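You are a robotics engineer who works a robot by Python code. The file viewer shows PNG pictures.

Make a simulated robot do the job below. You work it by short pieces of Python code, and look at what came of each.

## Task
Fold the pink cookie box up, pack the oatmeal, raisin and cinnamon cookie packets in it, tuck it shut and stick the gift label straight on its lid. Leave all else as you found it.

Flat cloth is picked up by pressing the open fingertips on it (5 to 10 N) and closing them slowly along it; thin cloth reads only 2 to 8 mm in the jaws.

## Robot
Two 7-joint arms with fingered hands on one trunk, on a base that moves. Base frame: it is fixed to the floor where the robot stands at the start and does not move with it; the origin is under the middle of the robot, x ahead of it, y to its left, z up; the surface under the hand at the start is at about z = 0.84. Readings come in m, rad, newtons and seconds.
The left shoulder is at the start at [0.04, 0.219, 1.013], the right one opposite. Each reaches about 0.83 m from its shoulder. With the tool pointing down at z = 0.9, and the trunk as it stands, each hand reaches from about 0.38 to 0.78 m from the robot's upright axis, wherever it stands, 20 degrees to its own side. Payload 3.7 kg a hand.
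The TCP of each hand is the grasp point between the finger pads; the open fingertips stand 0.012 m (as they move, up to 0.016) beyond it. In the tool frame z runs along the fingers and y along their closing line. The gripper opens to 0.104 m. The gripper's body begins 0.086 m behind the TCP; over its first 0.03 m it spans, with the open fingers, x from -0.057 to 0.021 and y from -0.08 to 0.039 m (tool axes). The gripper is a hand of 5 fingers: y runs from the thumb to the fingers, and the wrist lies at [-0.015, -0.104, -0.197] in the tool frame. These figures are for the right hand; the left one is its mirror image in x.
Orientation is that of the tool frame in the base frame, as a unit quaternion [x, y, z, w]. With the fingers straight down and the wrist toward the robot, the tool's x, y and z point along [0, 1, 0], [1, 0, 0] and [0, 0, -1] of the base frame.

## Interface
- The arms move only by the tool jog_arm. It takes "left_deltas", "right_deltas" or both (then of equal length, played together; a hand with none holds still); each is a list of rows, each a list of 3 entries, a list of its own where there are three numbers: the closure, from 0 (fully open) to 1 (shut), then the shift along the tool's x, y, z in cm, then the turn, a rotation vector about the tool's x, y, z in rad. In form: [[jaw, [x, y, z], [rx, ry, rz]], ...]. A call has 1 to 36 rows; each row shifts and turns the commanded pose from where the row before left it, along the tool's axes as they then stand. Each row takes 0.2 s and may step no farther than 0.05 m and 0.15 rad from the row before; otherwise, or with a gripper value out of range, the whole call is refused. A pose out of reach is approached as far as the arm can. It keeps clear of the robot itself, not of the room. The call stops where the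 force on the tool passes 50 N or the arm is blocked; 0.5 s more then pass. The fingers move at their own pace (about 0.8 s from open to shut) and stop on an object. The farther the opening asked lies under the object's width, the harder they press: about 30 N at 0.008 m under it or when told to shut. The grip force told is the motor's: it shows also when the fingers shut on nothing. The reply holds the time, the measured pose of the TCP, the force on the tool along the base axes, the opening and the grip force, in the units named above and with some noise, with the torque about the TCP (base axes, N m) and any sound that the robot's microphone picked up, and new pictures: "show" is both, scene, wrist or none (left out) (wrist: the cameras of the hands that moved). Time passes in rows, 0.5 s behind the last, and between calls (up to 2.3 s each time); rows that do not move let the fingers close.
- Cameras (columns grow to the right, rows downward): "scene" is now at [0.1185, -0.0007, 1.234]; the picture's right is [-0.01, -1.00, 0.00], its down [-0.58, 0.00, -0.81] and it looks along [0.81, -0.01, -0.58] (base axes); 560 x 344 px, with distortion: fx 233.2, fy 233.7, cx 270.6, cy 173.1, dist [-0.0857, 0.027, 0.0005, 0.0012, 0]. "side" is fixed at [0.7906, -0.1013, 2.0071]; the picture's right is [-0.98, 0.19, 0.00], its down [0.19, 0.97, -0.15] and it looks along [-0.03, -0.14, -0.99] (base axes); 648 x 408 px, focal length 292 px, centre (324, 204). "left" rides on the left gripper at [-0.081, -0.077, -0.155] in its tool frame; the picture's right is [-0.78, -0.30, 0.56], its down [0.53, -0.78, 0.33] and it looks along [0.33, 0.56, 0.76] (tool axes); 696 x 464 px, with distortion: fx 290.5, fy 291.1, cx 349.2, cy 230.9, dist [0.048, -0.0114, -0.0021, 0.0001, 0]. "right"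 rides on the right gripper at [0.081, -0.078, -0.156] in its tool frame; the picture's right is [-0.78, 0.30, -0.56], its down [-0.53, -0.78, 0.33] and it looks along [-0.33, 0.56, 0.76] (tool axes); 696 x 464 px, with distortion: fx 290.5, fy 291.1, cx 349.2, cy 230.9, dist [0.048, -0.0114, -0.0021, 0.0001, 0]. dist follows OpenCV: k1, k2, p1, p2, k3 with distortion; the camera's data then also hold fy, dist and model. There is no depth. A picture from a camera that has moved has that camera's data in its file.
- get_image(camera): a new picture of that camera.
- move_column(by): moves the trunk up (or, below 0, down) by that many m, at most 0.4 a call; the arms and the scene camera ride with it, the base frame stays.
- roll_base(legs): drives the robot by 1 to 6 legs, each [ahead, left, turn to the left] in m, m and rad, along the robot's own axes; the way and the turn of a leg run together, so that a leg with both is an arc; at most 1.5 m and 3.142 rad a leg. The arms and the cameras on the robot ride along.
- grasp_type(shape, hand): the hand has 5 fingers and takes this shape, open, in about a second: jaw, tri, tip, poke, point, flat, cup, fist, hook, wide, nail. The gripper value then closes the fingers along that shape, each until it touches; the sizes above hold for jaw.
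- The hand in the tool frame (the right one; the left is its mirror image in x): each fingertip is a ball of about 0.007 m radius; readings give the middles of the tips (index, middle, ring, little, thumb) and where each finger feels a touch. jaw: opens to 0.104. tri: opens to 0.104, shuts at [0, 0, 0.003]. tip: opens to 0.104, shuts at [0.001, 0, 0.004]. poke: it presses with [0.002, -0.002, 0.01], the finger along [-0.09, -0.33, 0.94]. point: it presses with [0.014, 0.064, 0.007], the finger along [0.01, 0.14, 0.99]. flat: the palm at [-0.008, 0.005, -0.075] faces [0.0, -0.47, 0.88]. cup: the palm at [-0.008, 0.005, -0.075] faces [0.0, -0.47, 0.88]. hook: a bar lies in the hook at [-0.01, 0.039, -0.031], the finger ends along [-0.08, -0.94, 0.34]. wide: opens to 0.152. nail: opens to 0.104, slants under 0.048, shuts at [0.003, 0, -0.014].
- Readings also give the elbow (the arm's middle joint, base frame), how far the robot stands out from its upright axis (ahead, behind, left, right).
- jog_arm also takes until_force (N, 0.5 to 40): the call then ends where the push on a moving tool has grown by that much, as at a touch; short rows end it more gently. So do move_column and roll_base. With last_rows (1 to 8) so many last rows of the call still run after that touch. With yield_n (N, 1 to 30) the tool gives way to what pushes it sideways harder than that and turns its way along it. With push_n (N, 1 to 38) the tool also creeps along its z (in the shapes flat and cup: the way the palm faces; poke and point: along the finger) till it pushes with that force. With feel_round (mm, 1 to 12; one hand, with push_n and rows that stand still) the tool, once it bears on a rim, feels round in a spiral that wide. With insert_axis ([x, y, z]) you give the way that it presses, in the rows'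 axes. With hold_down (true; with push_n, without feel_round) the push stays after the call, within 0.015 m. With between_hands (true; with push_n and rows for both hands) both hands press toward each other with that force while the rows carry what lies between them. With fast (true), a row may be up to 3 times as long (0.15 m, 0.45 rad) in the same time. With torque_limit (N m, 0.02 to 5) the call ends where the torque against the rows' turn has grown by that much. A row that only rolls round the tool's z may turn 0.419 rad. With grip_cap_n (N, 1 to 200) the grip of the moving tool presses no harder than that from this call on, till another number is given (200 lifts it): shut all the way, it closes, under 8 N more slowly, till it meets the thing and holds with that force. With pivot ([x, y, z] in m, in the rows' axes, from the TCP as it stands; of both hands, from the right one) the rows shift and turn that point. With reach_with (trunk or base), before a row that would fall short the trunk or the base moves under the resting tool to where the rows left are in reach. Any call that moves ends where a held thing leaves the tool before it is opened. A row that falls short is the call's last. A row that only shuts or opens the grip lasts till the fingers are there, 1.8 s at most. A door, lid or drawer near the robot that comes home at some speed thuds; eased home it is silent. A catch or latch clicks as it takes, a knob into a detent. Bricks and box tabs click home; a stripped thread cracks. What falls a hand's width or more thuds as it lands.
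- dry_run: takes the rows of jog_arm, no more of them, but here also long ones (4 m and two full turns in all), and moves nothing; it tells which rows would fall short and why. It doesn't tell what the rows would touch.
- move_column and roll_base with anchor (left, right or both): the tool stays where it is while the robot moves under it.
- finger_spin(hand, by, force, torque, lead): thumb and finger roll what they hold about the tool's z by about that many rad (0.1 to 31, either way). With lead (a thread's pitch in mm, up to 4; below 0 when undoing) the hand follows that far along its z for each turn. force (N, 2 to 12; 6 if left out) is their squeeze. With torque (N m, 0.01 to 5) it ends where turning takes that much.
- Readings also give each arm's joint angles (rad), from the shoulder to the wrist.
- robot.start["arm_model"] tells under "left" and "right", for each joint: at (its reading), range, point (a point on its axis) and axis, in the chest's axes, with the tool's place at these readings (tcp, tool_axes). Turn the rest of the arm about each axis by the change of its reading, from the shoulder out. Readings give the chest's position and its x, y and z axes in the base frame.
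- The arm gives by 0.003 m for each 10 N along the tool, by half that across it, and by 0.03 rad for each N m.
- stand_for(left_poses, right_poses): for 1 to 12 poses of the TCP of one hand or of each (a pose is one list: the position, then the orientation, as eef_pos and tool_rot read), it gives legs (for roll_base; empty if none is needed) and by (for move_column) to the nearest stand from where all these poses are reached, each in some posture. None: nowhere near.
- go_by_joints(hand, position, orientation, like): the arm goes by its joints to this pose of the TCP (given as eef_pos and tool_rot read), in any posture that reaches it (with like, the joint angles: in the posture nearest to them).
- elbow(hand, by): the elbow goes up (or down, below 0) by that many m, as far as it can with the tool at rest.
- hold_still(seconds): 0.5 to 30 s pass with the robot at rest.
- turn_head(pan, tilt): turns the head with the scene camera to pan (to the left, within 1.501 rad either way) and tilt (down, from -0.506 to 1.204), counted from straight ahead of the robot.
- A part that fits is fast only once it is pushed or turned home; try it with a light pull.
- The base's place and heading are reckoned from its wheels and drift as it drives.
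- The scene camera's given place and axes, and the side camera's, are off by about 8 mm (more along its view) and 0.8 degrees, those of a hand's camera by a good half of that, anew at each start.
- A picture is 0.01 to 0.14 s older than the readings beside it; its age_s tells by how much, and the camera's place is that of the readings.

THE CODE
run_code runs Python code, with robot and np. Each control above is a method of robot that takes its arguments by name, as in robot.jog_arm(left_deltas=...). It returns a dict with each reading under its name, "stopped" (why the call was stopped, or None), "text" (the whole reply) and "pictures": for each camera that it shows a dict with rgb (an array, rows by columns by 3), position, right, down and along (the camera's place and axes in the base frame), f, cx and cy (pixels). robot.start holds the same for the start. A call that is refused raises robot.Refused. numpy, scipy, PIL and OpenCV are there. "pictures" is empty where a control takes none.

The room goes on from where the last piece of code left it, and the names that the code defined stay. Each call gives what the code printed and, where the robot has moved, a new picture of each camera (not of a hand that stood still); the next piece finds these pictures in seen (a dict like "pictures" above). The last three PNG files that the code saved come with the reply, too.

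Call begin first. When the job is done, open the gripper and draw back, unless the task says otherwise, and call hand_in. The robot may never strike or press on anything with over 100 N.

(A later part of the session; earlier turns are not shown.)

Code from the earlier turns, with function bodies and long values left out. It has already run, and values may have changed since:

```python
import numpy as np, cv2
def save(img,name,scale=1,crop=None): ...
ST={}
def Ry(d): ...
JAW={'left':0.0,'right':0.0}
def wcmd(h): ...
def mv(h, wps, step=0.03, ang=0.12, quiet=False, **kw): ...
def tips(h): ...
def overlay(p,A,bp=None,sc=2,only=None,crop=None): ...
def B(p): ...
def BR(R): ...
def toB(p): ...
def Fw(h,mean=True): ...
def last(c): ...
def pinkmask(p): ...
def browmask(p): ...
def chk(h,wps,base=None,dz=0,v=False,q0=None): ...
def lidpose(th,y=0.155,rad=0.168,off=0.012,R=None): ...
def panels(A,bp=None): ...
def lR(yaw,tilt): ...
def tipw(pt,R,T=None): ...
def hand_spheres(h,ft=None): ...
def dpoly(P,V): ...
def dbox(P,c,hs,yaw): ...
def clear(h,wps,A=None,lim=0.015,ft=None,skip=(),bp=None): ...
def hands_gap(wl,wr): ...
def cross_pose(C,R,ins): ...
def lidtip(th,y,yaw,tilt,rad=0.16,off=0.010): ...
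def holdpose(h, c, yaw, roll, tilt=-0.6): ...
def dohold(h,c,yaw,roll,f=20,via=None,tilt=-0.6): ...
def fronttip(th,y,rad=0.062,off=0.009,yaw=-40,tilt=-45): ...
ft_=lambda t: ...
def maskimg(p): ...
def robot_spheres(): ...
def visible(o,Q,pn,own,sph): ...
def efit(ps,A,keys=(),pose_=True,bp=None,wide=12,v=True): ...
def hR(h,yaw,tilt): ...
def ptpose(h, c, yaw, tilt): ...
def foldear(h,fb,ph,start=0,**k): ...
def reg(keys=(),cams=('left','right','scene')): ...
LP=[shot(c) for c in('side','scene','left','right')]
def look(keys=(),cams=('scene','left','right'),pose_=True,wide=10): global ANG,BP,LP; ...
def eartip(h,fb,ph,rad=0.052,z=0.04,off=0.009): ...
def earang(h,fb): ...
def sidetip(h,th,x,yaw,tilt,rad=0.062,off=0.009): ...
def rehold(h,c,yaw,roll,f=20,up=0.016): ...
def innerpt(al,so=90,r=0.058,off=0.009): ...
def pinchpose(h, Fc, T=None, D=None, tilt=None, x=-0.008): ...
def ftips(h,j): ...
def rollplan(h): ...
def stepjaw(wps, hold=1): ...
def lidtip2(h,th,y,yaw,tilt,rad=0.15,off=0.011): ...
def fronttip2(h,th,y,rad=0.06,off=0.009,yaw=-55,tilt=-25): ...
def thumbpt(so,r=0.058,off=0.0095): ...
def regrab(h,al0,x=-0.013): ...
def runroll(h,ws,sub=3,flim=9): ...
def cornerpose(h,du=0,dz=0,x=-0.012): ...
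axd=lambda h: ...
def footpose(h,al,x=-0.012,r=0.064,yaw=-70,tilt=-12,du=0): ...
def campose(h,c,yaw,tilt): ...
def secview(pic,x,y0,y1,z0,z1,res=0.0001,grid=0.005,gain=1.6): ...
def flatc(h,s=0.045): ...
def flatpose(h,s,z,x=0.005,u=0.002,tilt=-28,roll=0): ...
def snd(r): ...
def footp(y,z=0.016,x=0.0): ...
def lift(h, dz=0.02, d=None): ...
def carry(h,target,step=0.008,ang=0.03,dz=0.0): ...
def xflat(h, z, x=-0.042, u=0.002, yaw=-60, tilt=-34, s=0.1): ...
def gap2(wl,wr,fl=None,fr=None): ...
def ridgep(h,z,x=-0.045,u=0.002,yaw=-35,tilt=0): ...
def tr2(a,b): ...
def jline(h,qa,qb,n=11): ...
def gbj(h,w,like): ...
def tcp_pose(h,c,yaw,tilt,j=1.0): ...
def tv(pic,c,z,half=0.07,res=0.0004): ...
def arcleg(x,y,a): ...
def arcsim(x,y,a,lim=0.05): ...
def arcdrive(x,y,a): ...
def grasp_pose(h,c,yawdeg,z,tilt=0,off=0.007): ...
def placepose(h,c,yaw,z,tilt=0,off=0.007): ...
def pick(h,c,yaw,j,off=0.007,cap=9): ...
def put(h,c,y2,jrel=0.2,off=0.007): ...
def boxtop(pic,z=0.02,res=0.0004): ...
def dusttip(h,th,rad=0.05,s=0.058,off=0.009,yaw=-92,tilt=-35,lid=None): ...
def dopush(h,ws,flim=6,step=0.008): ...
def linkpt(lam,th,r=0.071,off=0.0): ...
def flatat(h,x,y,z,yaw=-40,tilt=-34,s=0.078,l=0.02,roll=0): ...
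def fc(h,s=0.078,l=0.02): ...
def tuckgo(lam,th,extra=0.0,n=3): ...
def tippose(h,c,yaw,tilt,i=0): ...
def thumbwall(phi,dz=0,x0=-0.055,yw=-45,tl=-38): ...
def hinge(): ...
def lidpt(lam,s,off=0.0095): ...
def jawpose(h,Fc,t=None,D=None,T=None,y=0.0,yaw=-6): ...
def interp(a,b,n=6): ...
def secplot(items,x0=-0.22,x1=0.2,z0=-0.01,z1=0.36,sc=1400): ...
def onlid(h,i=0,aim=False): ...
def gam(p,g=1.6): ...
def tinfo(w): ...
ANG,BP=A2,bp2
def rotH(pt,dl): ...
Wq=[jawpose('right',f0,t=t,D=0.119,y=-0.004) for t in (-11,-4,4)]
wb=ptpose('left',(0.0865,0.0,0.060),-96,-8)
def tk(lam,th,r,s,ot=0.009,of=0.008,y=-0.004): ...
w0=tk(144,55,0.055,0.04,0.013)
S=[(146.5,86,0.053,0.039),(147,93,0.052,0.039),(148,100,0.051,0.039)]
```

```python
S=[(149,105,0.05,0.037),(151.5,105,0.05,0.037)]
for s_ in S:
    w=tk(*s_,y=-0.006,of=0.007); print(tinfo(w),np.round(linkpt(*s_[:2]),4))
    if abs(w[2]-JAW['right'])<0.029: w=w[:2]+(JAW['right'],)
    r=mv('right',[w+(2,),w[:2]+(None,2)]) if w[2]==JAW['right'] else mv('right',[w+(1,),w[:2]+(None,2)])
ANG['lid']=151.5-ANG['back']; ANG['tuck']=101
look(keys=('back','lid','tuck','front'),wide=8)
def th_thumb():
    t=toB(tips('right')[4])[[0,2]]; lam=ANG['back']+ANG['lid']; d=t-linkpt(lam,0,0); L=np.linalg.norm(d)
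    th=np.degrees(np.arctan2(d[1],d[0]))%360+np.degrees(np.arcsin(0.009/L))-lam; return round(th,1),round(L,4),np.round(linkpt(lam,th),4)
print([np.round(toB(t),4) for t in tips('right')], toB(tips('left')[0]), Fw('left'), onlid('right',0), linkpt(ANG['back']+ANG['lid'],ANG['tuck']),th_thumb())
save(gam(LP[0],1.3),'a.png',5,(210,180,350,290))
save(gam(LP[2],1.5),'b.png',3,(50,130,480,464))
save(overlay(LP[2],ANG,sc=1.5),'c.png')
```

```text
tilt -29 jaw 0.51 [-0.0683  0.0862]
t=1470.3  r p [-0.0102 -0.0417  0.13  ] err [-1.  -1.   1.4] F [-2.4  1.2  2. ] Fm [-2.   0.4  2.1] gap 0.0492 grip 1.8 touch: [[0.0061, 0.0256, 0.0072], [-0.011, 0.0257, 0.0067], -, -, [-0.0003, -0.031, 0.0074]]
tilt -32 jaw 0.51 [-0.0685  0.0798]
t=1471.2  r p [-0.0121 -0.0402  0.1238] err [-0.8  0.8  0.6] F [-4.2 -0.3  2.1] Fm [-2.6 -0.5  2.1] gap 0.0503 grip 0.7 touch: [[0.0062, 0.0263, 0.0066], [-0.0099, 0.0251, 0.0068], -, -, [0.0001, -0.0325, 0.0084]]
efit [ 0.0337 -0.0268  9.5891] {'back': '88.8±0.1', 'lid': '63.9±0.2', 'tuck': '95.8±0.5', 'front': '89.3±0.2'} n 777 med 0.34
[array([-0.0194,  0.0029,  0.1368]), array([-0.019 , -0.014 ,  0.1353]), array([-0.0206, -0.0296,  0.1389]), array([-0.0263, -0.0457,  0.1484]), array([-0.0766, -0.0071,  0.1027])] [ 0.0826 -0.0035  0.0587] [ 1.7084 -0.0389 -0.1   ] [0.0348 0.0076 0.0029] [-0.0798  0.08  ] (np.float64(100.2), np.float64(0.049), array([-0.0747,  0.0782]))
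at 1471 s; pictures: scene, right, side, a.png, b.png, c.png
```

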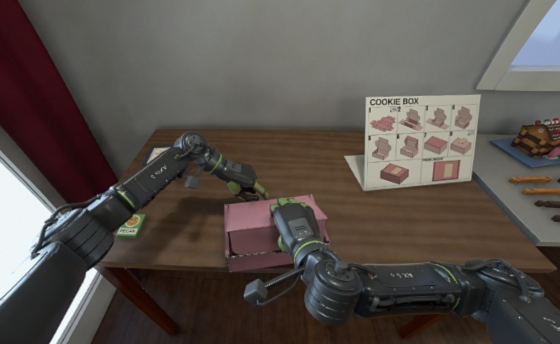

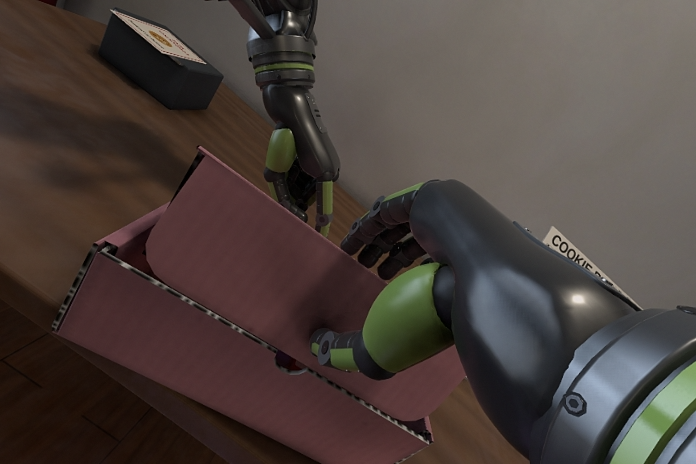

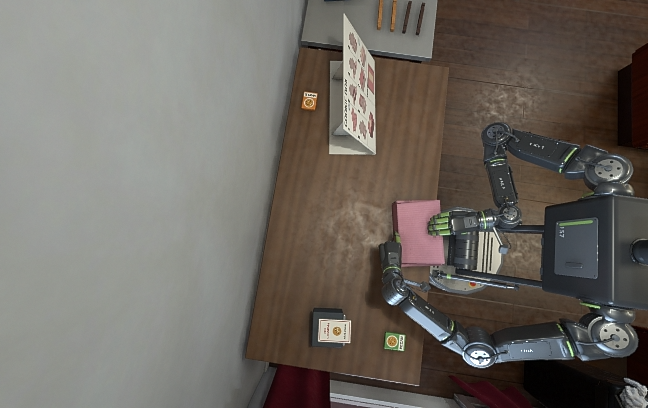

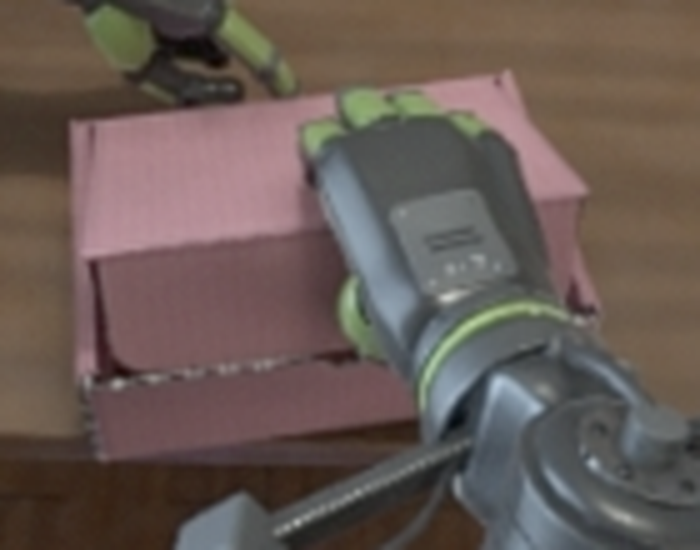

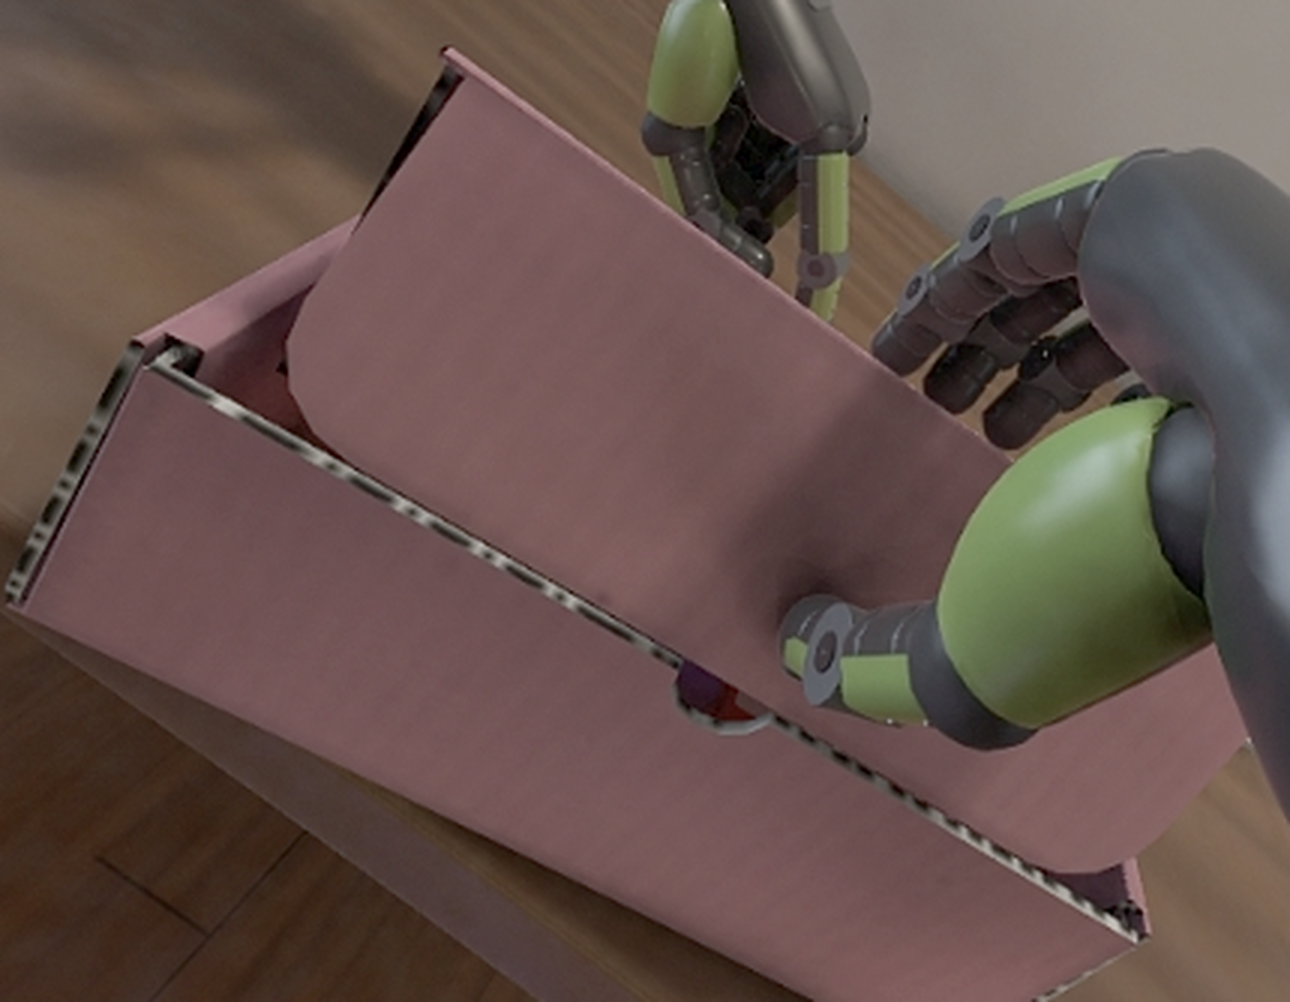

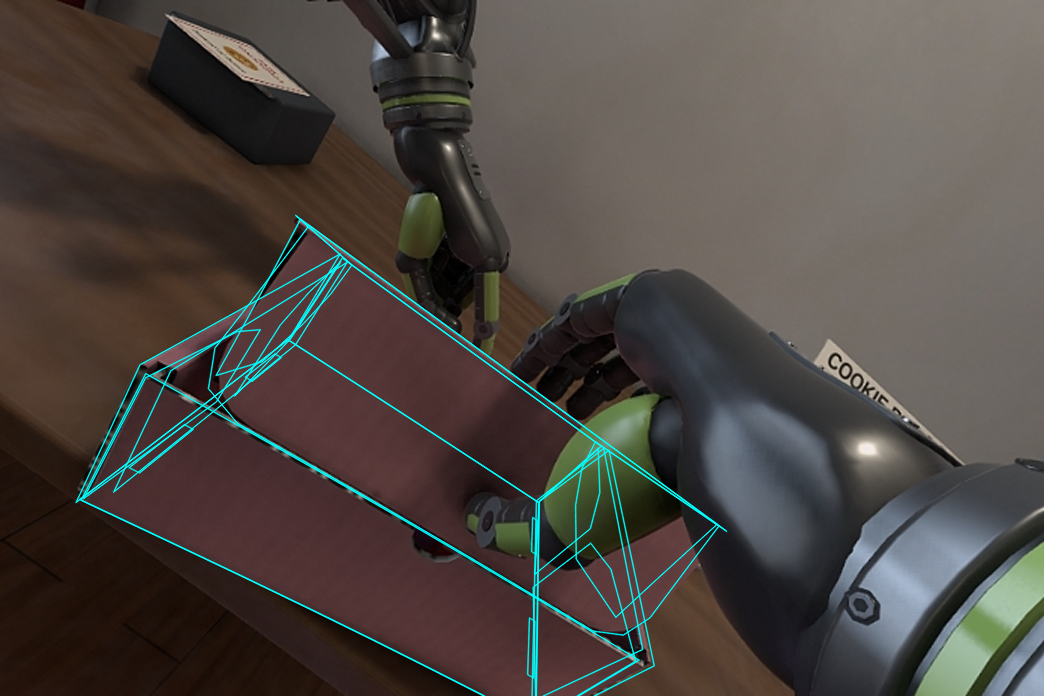

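```python
t=toB(tips('right')[4])[[0,2]]; f=(toB(tips('right')[0])+toB(tips('right')[1]))[[0,2]]/2
p,R=wcmd('right'); j=JAW['right']
# aimed tip centres
ft=ftips('right',j); fa=toB(p+R@((ft[0]+ft[1])/2))[[0,2]]; ta=toB(p+R@ft[4])[[0,2]]
print(t,f,ta,fa)
w=jawpose('right',fa+[0.0005,0.0005],T=ta+[0.005,0.0005],y=toB(p)[1]); print(tinfo(w),j)
r=mv('right',[w+(1,),w[:2]+(None,2)])
look(keys=('back','lid','tuck','front'),wide=6)
print([np.round(toB(t),4) for t in tips('right')], toB(tips('left')[0]), Fw('left'), onlid('right',0), linkpt(ANG['back']+ANG['lid'],ANG['tuck']),th_thumb())
save(gam(LP[0],1.3),'a.png',5,(210,180,350,290))
save(gam(LP[2],1.5),'b.png',3,(50,130,480,464))
```

```text
[-0.0766  0.1027] [-0.0192  0.136 ] [-0.0738  0.1033] [-0.0169  0.1373]
tilt -33 jaw 0.54 0.5068942799091635
t=1472.3  r p [-0.0096 -0.0408  0.1244] err [-0.3  0.1  0.2] F [-1.8  0.1  2.4] Fm [-2.2  0.3  1.8] gap 0.0470 grip 2.1 touch: [[0.0059, 0.025, 0.0064], [-0.0101, 0.0238, 0.0055], -, -, [0.0003, -0.0296, 0.0071]]
efit [ 0.0347 -0.027   9.7033] {'back': '89.4±0.1', 'lid': '61.9±0.2', 'tuck': '92.2±0.5', 'front': '90.5±0.3'} n 743 med 0.27
[array([-0.0201,  0.0019,  0.1375]), array([-0.0184, -0.0137,  0.1369]), array([-0.0196, -0.0302,  0.1402]), array([-0.0254, -0.0454,  0.1489]), array([-0.072 , -0.008 ,  0.1043])] [ 0.0818 -0.0032  0.0587] [1.5105 0.5276 0.    ] [0.0345 0.0052 0.0019] [-0.0846  0.086 ] (np.float64(106.3), np.float64(0.0491), array([-0.0681,  0.0802]))
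at 1472 s; pictures: scene, right, side, a.png, b.png
```

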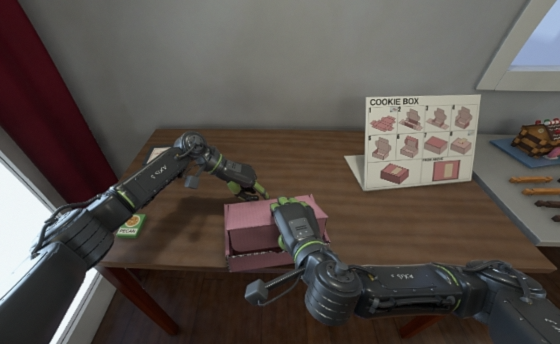

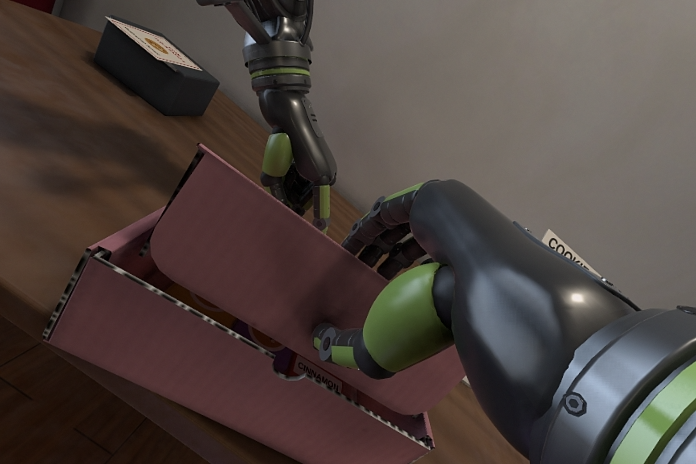

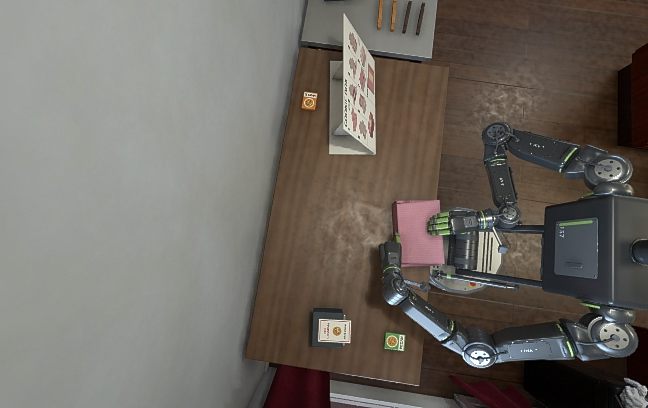

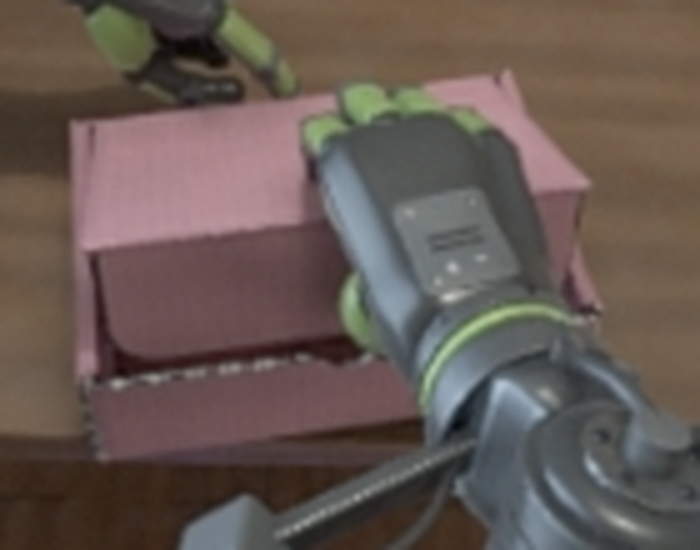

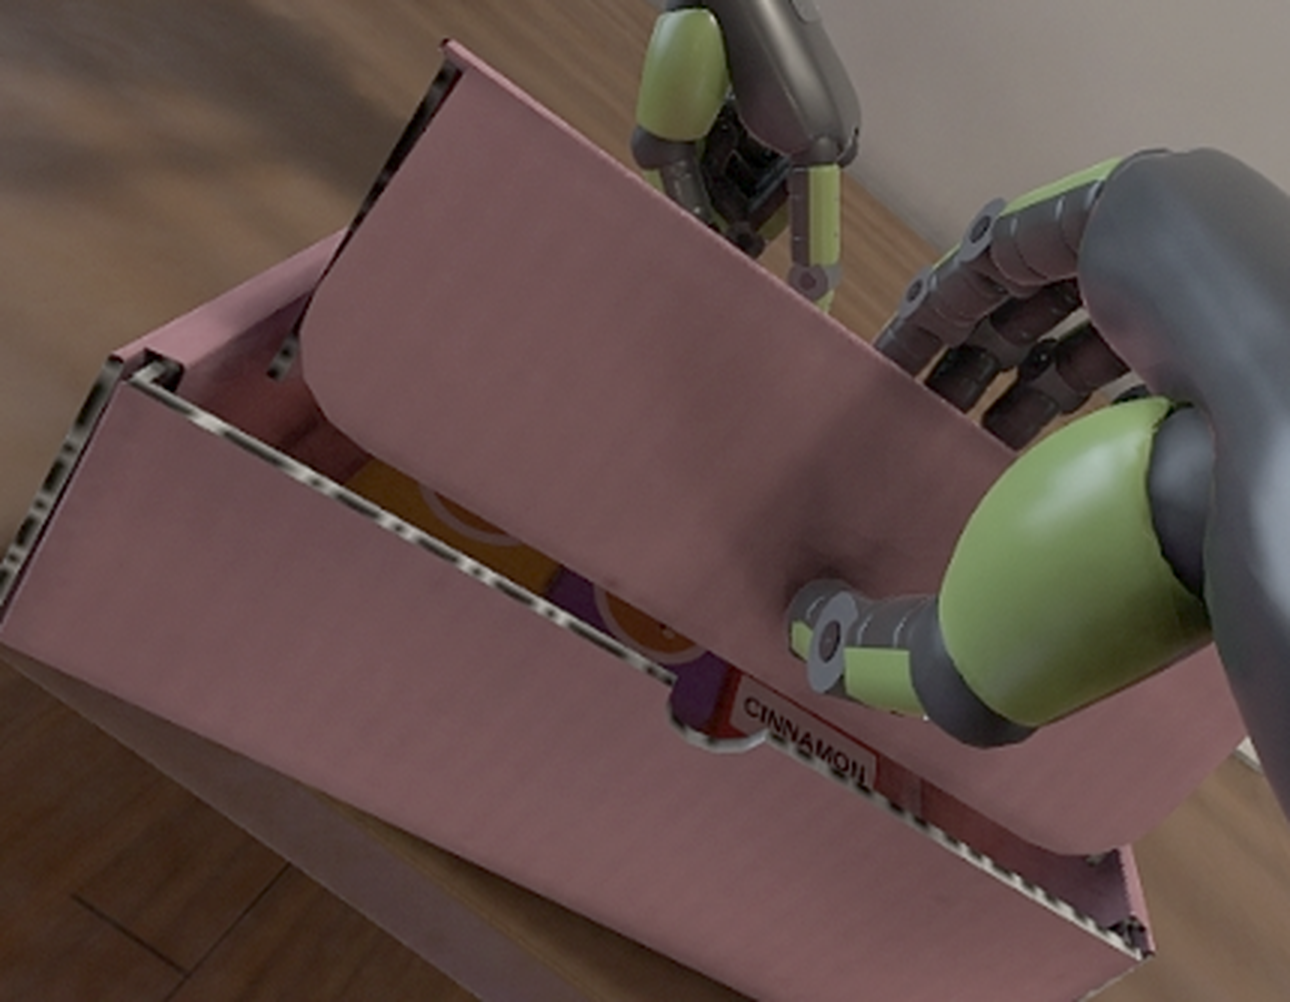

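```python
def rotpose(w,dl):
    H=hinge(); c=B((H[0],0,H[1])); Q=BR(np.eye(3)); Rr=Q@Ry(-dl)@Q.T
    return (c+Rr@(w[0]-c),Rr@w[1])
w0=wcmd('right'); ws=[rotpose(w0,d) for d in (2,4,6.5)]
print([np.round(toB(w[0]+w[1]@ftips('right',JAW['right'])[4]),4) for w in ws])
for w in ws:
    r=mv('right',[w+(None,2),w+(None,2)])
    if snd(r): print(snd(r))
    if np.linalg.norm(Fw('right'))>6: break
ANG['lid']=158-ANG['back']; ANG['tuck']=104
look(keys=('back','lid','front'),wide=6)
print([np.round(toB(t),4) for t in tips('right')], toB(tips('left')[0]), Fw('left'), onlid('right',0),th_thumb())
save(gam(LP[0],1.3),'a.png',5,(210,180,350,290))
save(gam(LP[2],1.5),'b.png',3,(30,130,460,464))
```

```text
[array([-0.0717, -0.0088,  0.0996]), array([-0.0724, -0.0088,  0.0944]), array([-0.0729, -0.0088,  0.0878])]
t=1473.2  r p [-0.0108 -0.0427  0.1216] err [ 0.  -1.6  1.8] F [-3.1 -1.   0.6] Fm [-1.8 -0.9  2.1] gap 0.0478 grip 2.2 touch: [[0.0062, 0.0248, 0.0077], [-0.01, 0.0245, 0.0075], -, -, [0.0001, -0.0299, 0.008]]
t=1474.1  r p [-0.012  -0.0419  0.1169] err [ 0.2 -0.5  1.4] F [-2.2 -0.3  2.4] Fm [-2.1 -0.3  1.7] gap 0.0477 grip 0.9 touch: [[0.0062, 0.0254, 0.0067], [-0.0089, 0.0245, 0.0072], -, -, [0.0002, -0.0302, 0.0084]]
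t=1475.1  r p [-0.0138 -0.0418  0.1105] err [-0.1 -0.1  0.6] F [-1.1 -1.3  1.4] Fm [-1.8 -1.1  1.3] gap 0.0478 grip 1.7 touch: [[0.0056, 0.025, 0.0066], [-0.0107, 0.0243, 0.0066], -, -, [0.0003, -0.0307, 0.0085]]
efit [ 0.0341 -0.0279  9.7715] {'back': '88.9±0.1', 'lid': '69.4±0.2', 'front': '90.8±0.3'} n 771 med 0.22
[array([-0.0253,  0.0024,  0.1263]), array([-0.0235, -0.0132,  0.126 ]), array([-0.0251, -0.0298,  0.129 ]), array([-0.0319, -0.0449,  0.137 ]), array([-0.0748, -0.0077,  0.0858])] [ 0.0832 -0.0008  0.0585] [ 1.2978 -0.0764 -0.9   ] [0.0347 0.0067 0.0024] (np.float64(104.8), np.float64(0.0494), array([-0.0685,  0.0624]))
at 1475 s; pictures: scene, right, left, side, a.png, b.png
```

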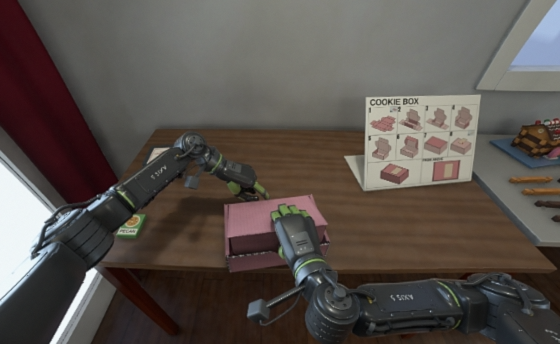

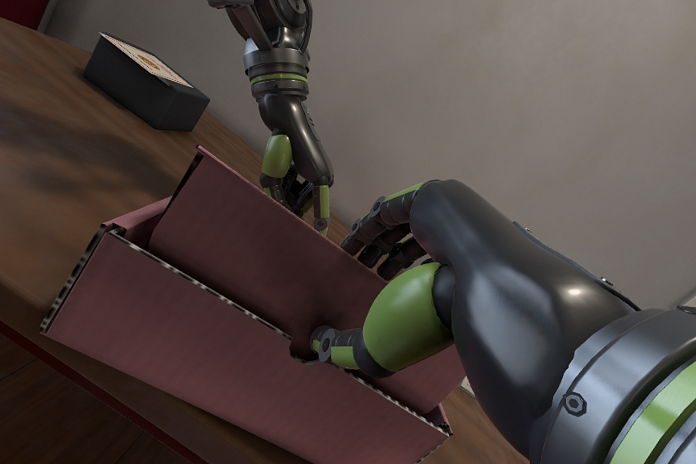

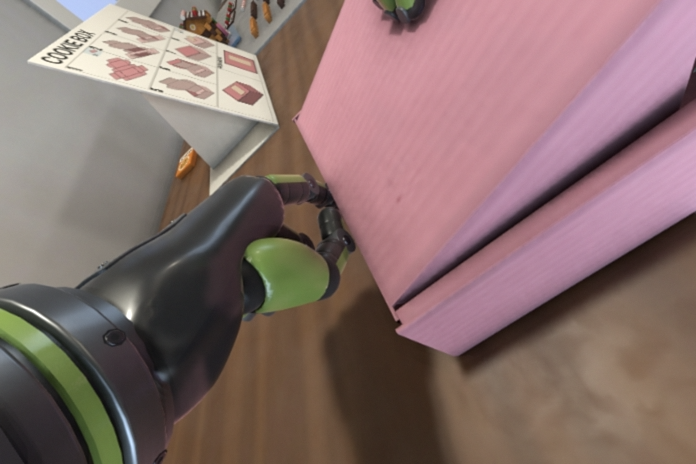

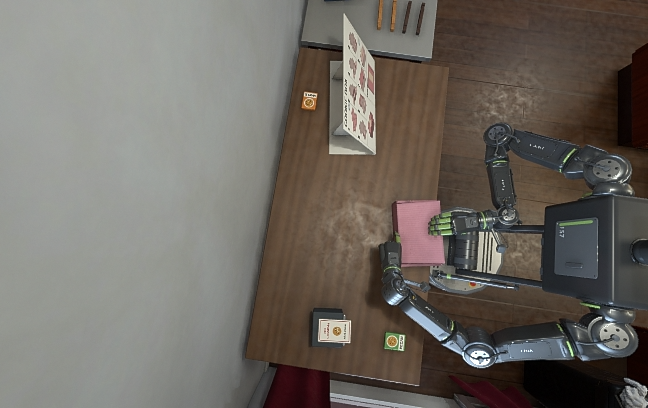

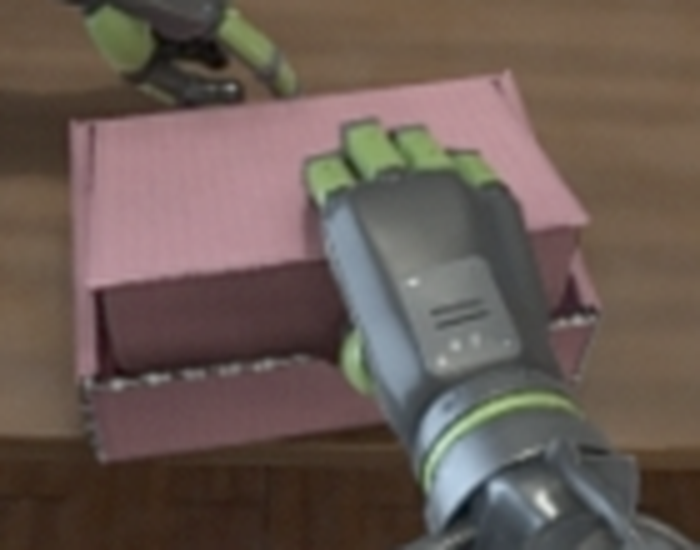

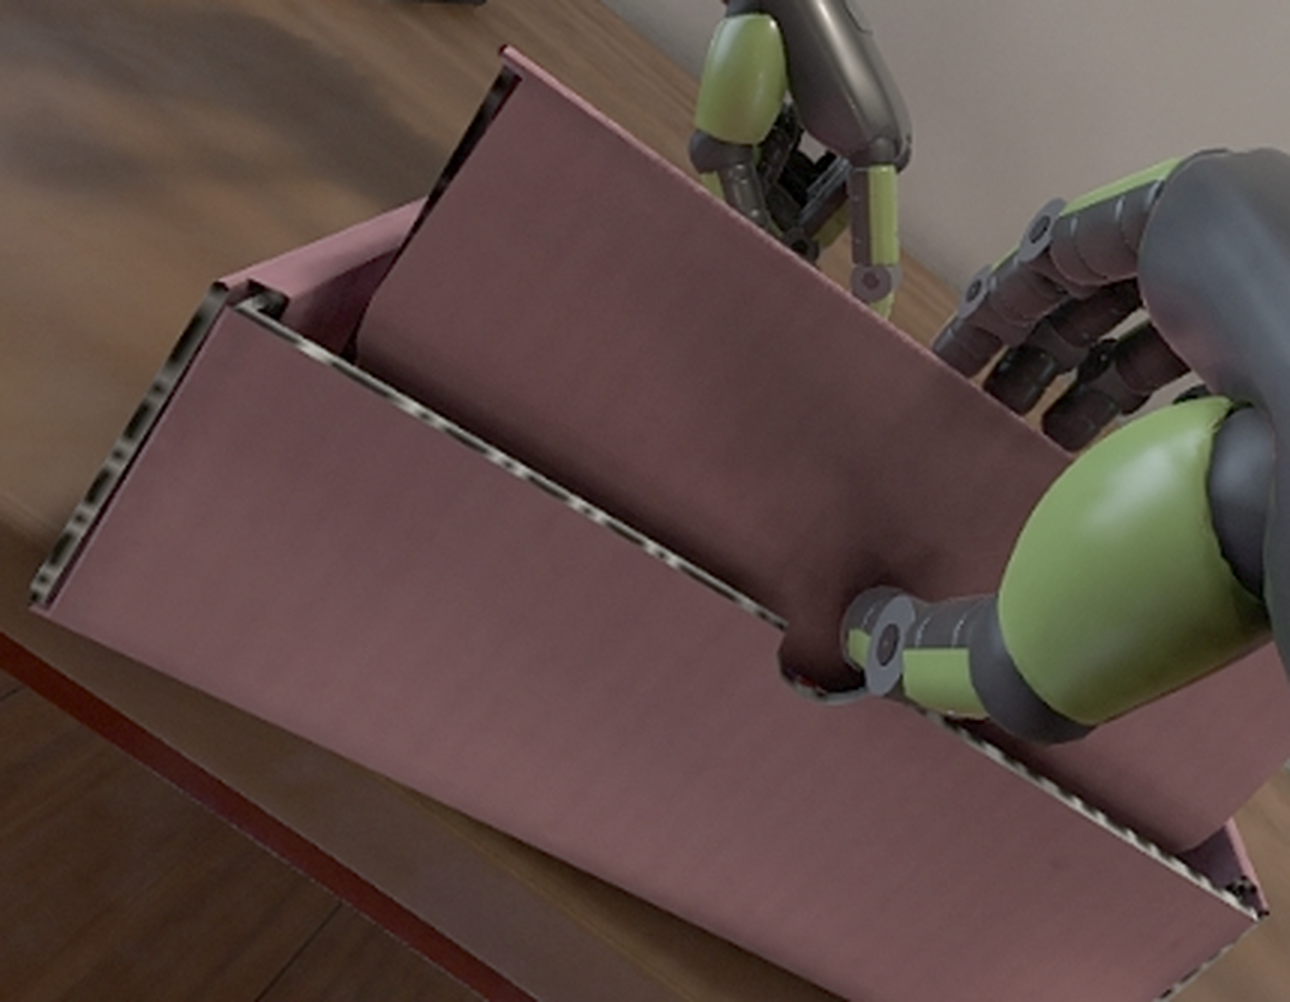

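```python
p,R=wcmd('right'); j=JAW['right']; ft=ftips('right',j); fa=toB(p+R@((ft[0]+ft[1])/2))[[0,2]]; yy=toB(p)[1]
print(fa,tinfo((p,R,j)))
ws=[jawpose('right',fa+[0,-0.0005],t=t,D=D,y=yy) for t,D in [(-35,0.068),(-31,0.074),(-27,0.08)]]
for w in ws:
    r=mv('right',[w+(1,),w[:2]+(None,2)])
    if r['stopped']: r=mv('right',[w+(1,),w[:2]+(None,2)])
print(toB(tips('right')[0]),Fw('left'))
ws=[jawpose('right',rotH(fa,d),t=-27,D=0.08,y=yy) for d in (3,6,9,12)]
ws=[w[:2] for w in ws]
for w in ws:
    r=mv('right',[w+(None,2),w+(None,2)])
    if snd(r): print(snd(r))
    if np.linalg.norm(Fw('right'))>8: break
ANG['lid']=170-ANG['back']; ANG['tuck']=97
look(keys=('back','lid','front'),wide=6)
print([np.round(toB(t),4) for t in tips('right')], toB(tips('left')[0]), Fw('left'), onlid('right',0))
save(gam(LP[0],1.3),'a.png',5,(210,180,350,290))
save(gam(LP[2],1.5),'b.png',3,(30,130,460,464))
```

```text
[-0.0232  0.1265] tilt -39 jaw 0.54
t=1476.7  r p [-0.0164 -0.0431  0.1102] err [ 1.1 -0.5  0.4] F [ 0. -1.  1.] Fm [-0.2 -0.3  1.6] gap 0.0540 touch: [-, -, -, -, [-0.004, -0.0381, 0.0105]]
t=1477.7  r p [-0.0199 -0.0427  0.1113] err [1.2 0.4 0.9] F [-0.5 -0.5  0.8] Fm [-0.1  0.2  0.4] gap 0.0613
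t=1478.3  r p [-0.0239 -0.0435  0.1113] err [ 0.8  0.3 -0.1] F [0.2 0.7 0. ] Fm [-0.4 -0.2 -0. ] gap 0.0671
[-0.0242  0.004   0.1253] [1.2932 0.2398 0.1   ]
t=1479.4  r p [-0.0265 -0.0444  0.1074] err [ 0.6 -0.2  0.8] F [0.8 1.1 1.9] Fm [0.8 0.5 2.5] gap 0.0679 touch: [[0.0052, 0.0364, 0.0082], [-0.0105, 0.0359, 0.0084], -, -, -]
t=1480.7  r p [-0.0284 -0.0434  0.1014] err [0.8 1.2 0.3] F [1.3 1.  1.5] Fm [1.5 0.1 1.7] gap 0.0682 touch: [[0.0061, 0.0365, 0.009], [-0.0104, 0.0354, 0.0086], -, -, -]
t=1482.0  r p [-0.0302 -0.0444  0.0972] err [0.8 0.4 1.7] F [-0.1 -0.6  2.6] Fm [ 0.6 -0.2  1.8] gap 0.0676 touch: [[0.0059, 0.0364, 0.0077], -, -, -, -]
t=1483.3  r p [-0.033  -0.0437  0.0911] err [-0.6  1.4  1.3] F [ 0.4 -0.9  2. ] Fm [0.1 0.1 1.9] gap 0.0674 touch: [[0.0063, 0.0369, 0.0083], [-0.0073, 0.0389, 0.0108], -, -, -]
efit [ 0.031  -0.0292  9.7287] {'back': '87.7±0.1', 'lid': '82.9±0.2', 'front': '87.3±0.3'} n 914 med 0.33
[array([-0.0291,  0.0064,  0.1056]), array([-0.0275, -0.0102,  0.1055]), array([-0.0276, -0.0268,  0.1097]), array([-0.0302, -0.0417,  0.1201]), array([-0.1002, -0.0076,  0.0691])] [ 0.0866 -0.0012  0.0593] [-0.1364  0.6938  0.1   ] [0.0368 0.0096 0.0064]
at 1483 s; pictures: scene, right, left, side, a.png, b.png
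```

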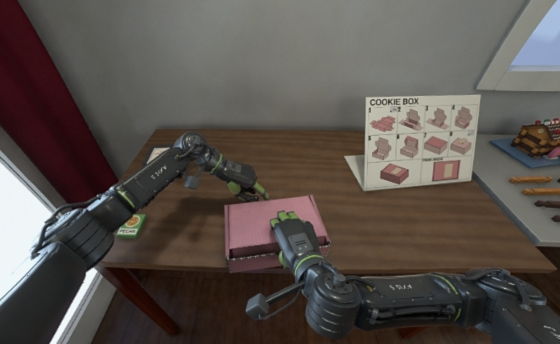

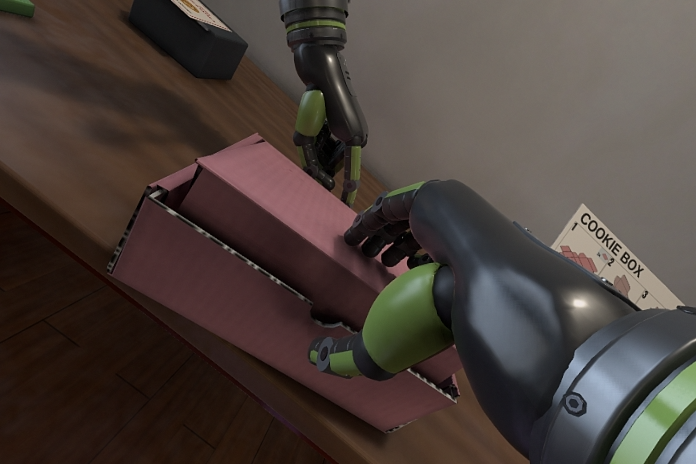

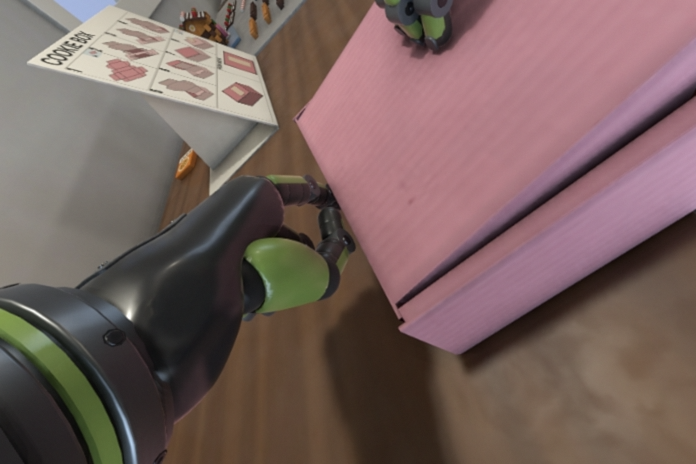

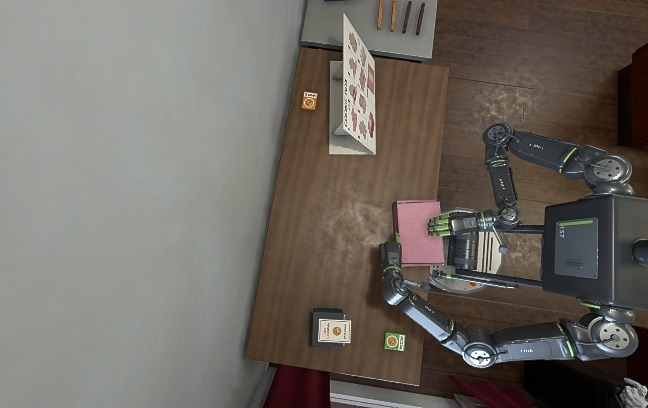

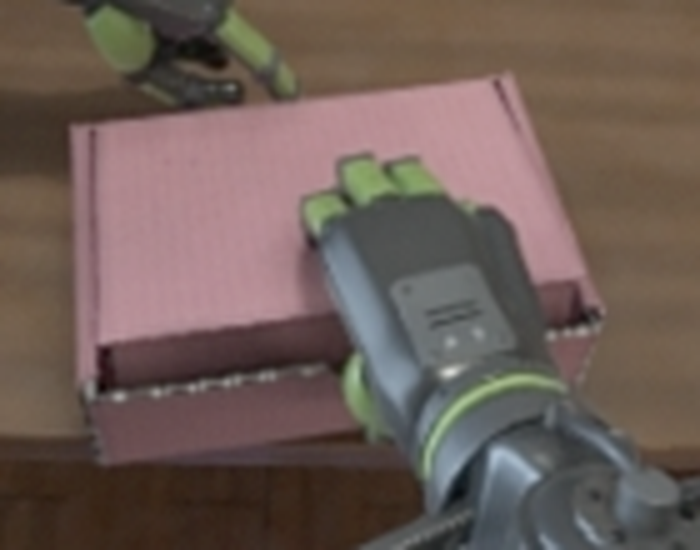

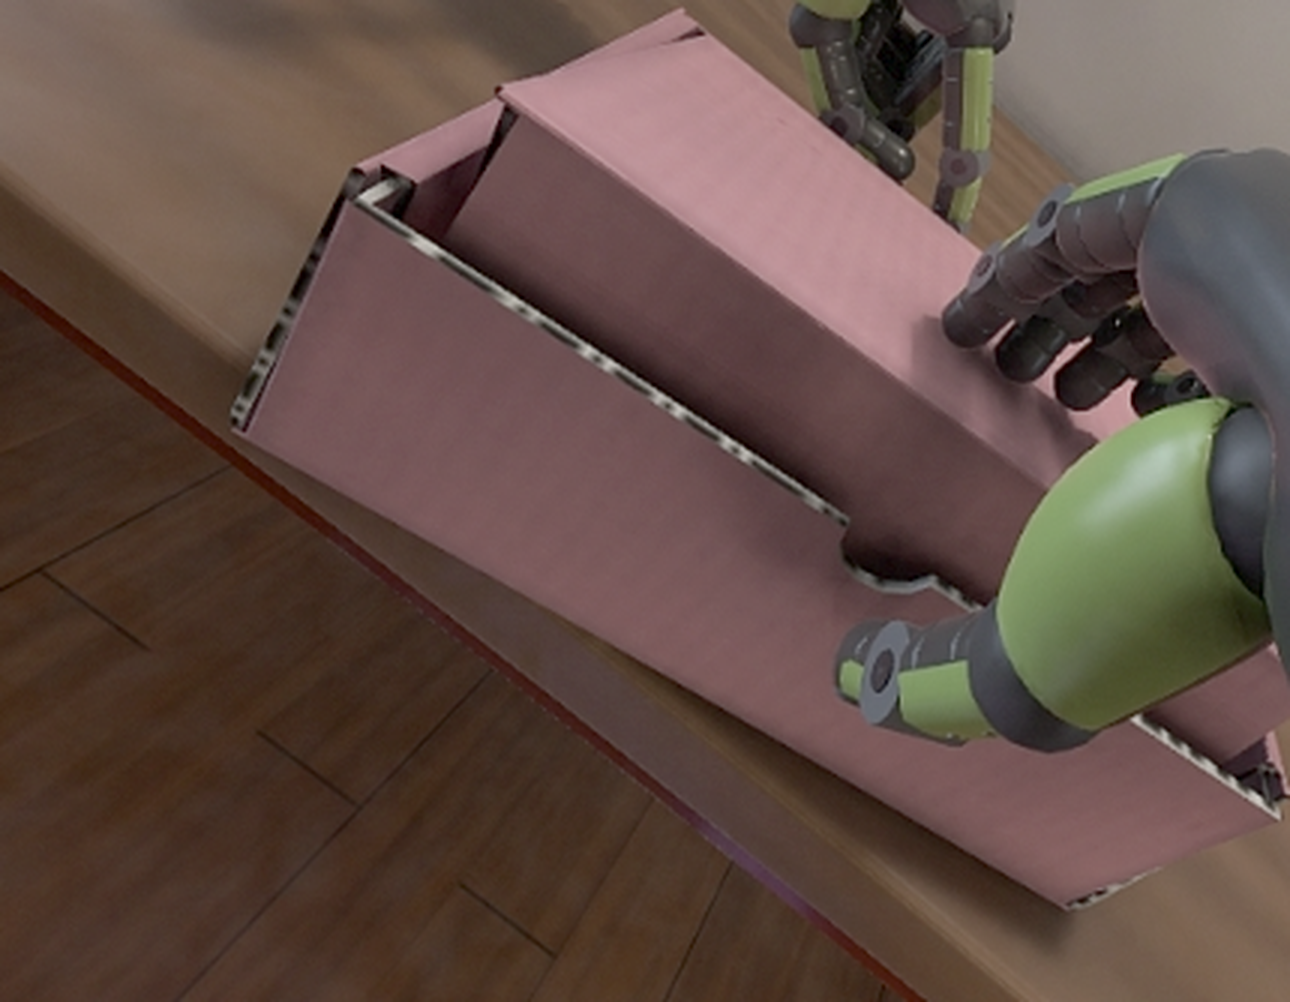

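```python
p,R=wcmd('right'); j=JAW['right']; ft=ftips('right',j); fa=toB(p+R@((ft[0]+ft[1])/2))[[0,2]]; yy=toB(p)[1]
for d in (3,6,8,10,11.5,13,14.5):
    w=jawpose('right',rotH(fa,d)+[0.0002*d,0],t=-27,D=0.08,y=yy)[:2]
    r=mv('right',[w+(None,2),w+(None,2)])
    print(d,np.round(toB(tips('right')[0]),4),np.round(toB(tips('right')[1]),4),snd(r))
    if np.linalg.norm(Fw('right'))>6: break
ANG['lid']=181-ANG['back']; ANG['tuck']=88
look(keys=('back','lid','front'),wide=6)
print([np.round(toB(t),4) for t in tips('right')], toB(tips('left')[0]), Fw('left'), onlid('right',0))
save(gam(LP[0],1.3),'a.png',5,(210,180,350,290))
save(gam(LP[2],1.5),'b.png',3,(30,100,460,434))
```

```text
t=1484.3  r p [-0.0326 -0.0445  0.0861] err [1.  1.  1.9] F [0.6 0.2 2.5] Fm [0.1 0.  2. ] gap 0.0679 touch: [[0.0061, 0.0356, 0.0082], [-0.0075, 0.0395, 0.0111], -, -, -]
3 [-0.0288  0.0052  0.1013] [-0.0273 -0.0117  0.1019] []
t=1485.2  r p [-0.034  -0.0467  0.0787] err [-0.1 -1.2  0.2] F [0.4 0.7 0.6] Fm [0.2 0.4 1.4] gap 0.0667 touch: [-, [-0.0087, 0.0386, 0.0106], -, -, -]
6 [-0.0324  0.0029  0.0934] [-0.03   -0.0128  0.0928] []
t=1486.3  r p [-0.0331 -0.045   0.0745] err [ 0.9  0.5 -0.1] F [ 0.7 -0.7  1.6] Fm [ 0.3 -0.2  1.7] gap 0.0675 touch: [-, [-0.01, 0.0398, 0.0119], -, -, -]
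8 [-0.0294  0.0061  0.0894] [-0.0273 -0.0117  0.0892] []
t=1487.4  r p [-0.035  -0.0475  0.0705] err [-1.1 -2.  -0.2] F [-0.8 -0.1 -0.7] Fm [-0.1  0.6  0.8] gap 0.0674
10 [-0.0317  0.0041  0.0854] [-0.032  -0.0141  0.0854] []
t=1488.5  r p [-0.033  -0.0453  0.0679] err [0.8 0.2 0.1] F [0.3 0.5 1.7] Fm [-0.2 -0.2  1.8] gap 0.0674 touch: [-, [-0.0119, 0.0396, 0.0116], -, -, -]
11.5 [-0.03    0.0056  0.0827] [-0.0277 -0.0125  0.0827] []
t=1489.5  r p [-0.0327 -0.0462  0.0685] err [ 0.9 -0.8  3.6] 1.0deg F [-0.4  0.4  5.5] Fm [-0.1 -0.3  4.8] gap 0.0676 touch: [-, [-0.0113, 0.0413, 0.0117], -, -, -]
13 [-0.0299  0.0046  0.0835] [-0.0262 -0.0133  0.0845] []
t=1490.4  r p [-0.0316 -0.0446  0.0675] err [1.7 0.8 5.5] 1.4deg F [-0.5 -0.8  8.6] Fm [-0.6 -0.9  8.2] gap 0.0675 touch: [[0.0054, 0.0355, 0.01], [-0.0111, 0.0394, 0.0115], -, -, -]
14.5 [-0.0287  0.0061  0.0828] [-0.0255 -0.0106  0.0828] []
efit [ 0.0334 -0.0291  9.8312] {'back': '90.1±0.1', 'lid': '91.0±0.1', 'front': '85.5±0.3'} n 1030 med 0.39
[array([-0.0311,  0.0064,  0.0828]), array([-0.0279, -0.0102,  0.0828]), array([-0.029 , -0.0275,  0.0868]), array([-0.0319, -0.0424,  0.0971]), array([-0.1009, -0.0084,  0.0449])] [ 0.0839 -0.0011  0.0594] [0.472  0.1649 0.7   ] [0.0411 0.0068 0.0064]
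at 1490 s; pictures: scene, right, side, a.png, b.png
```

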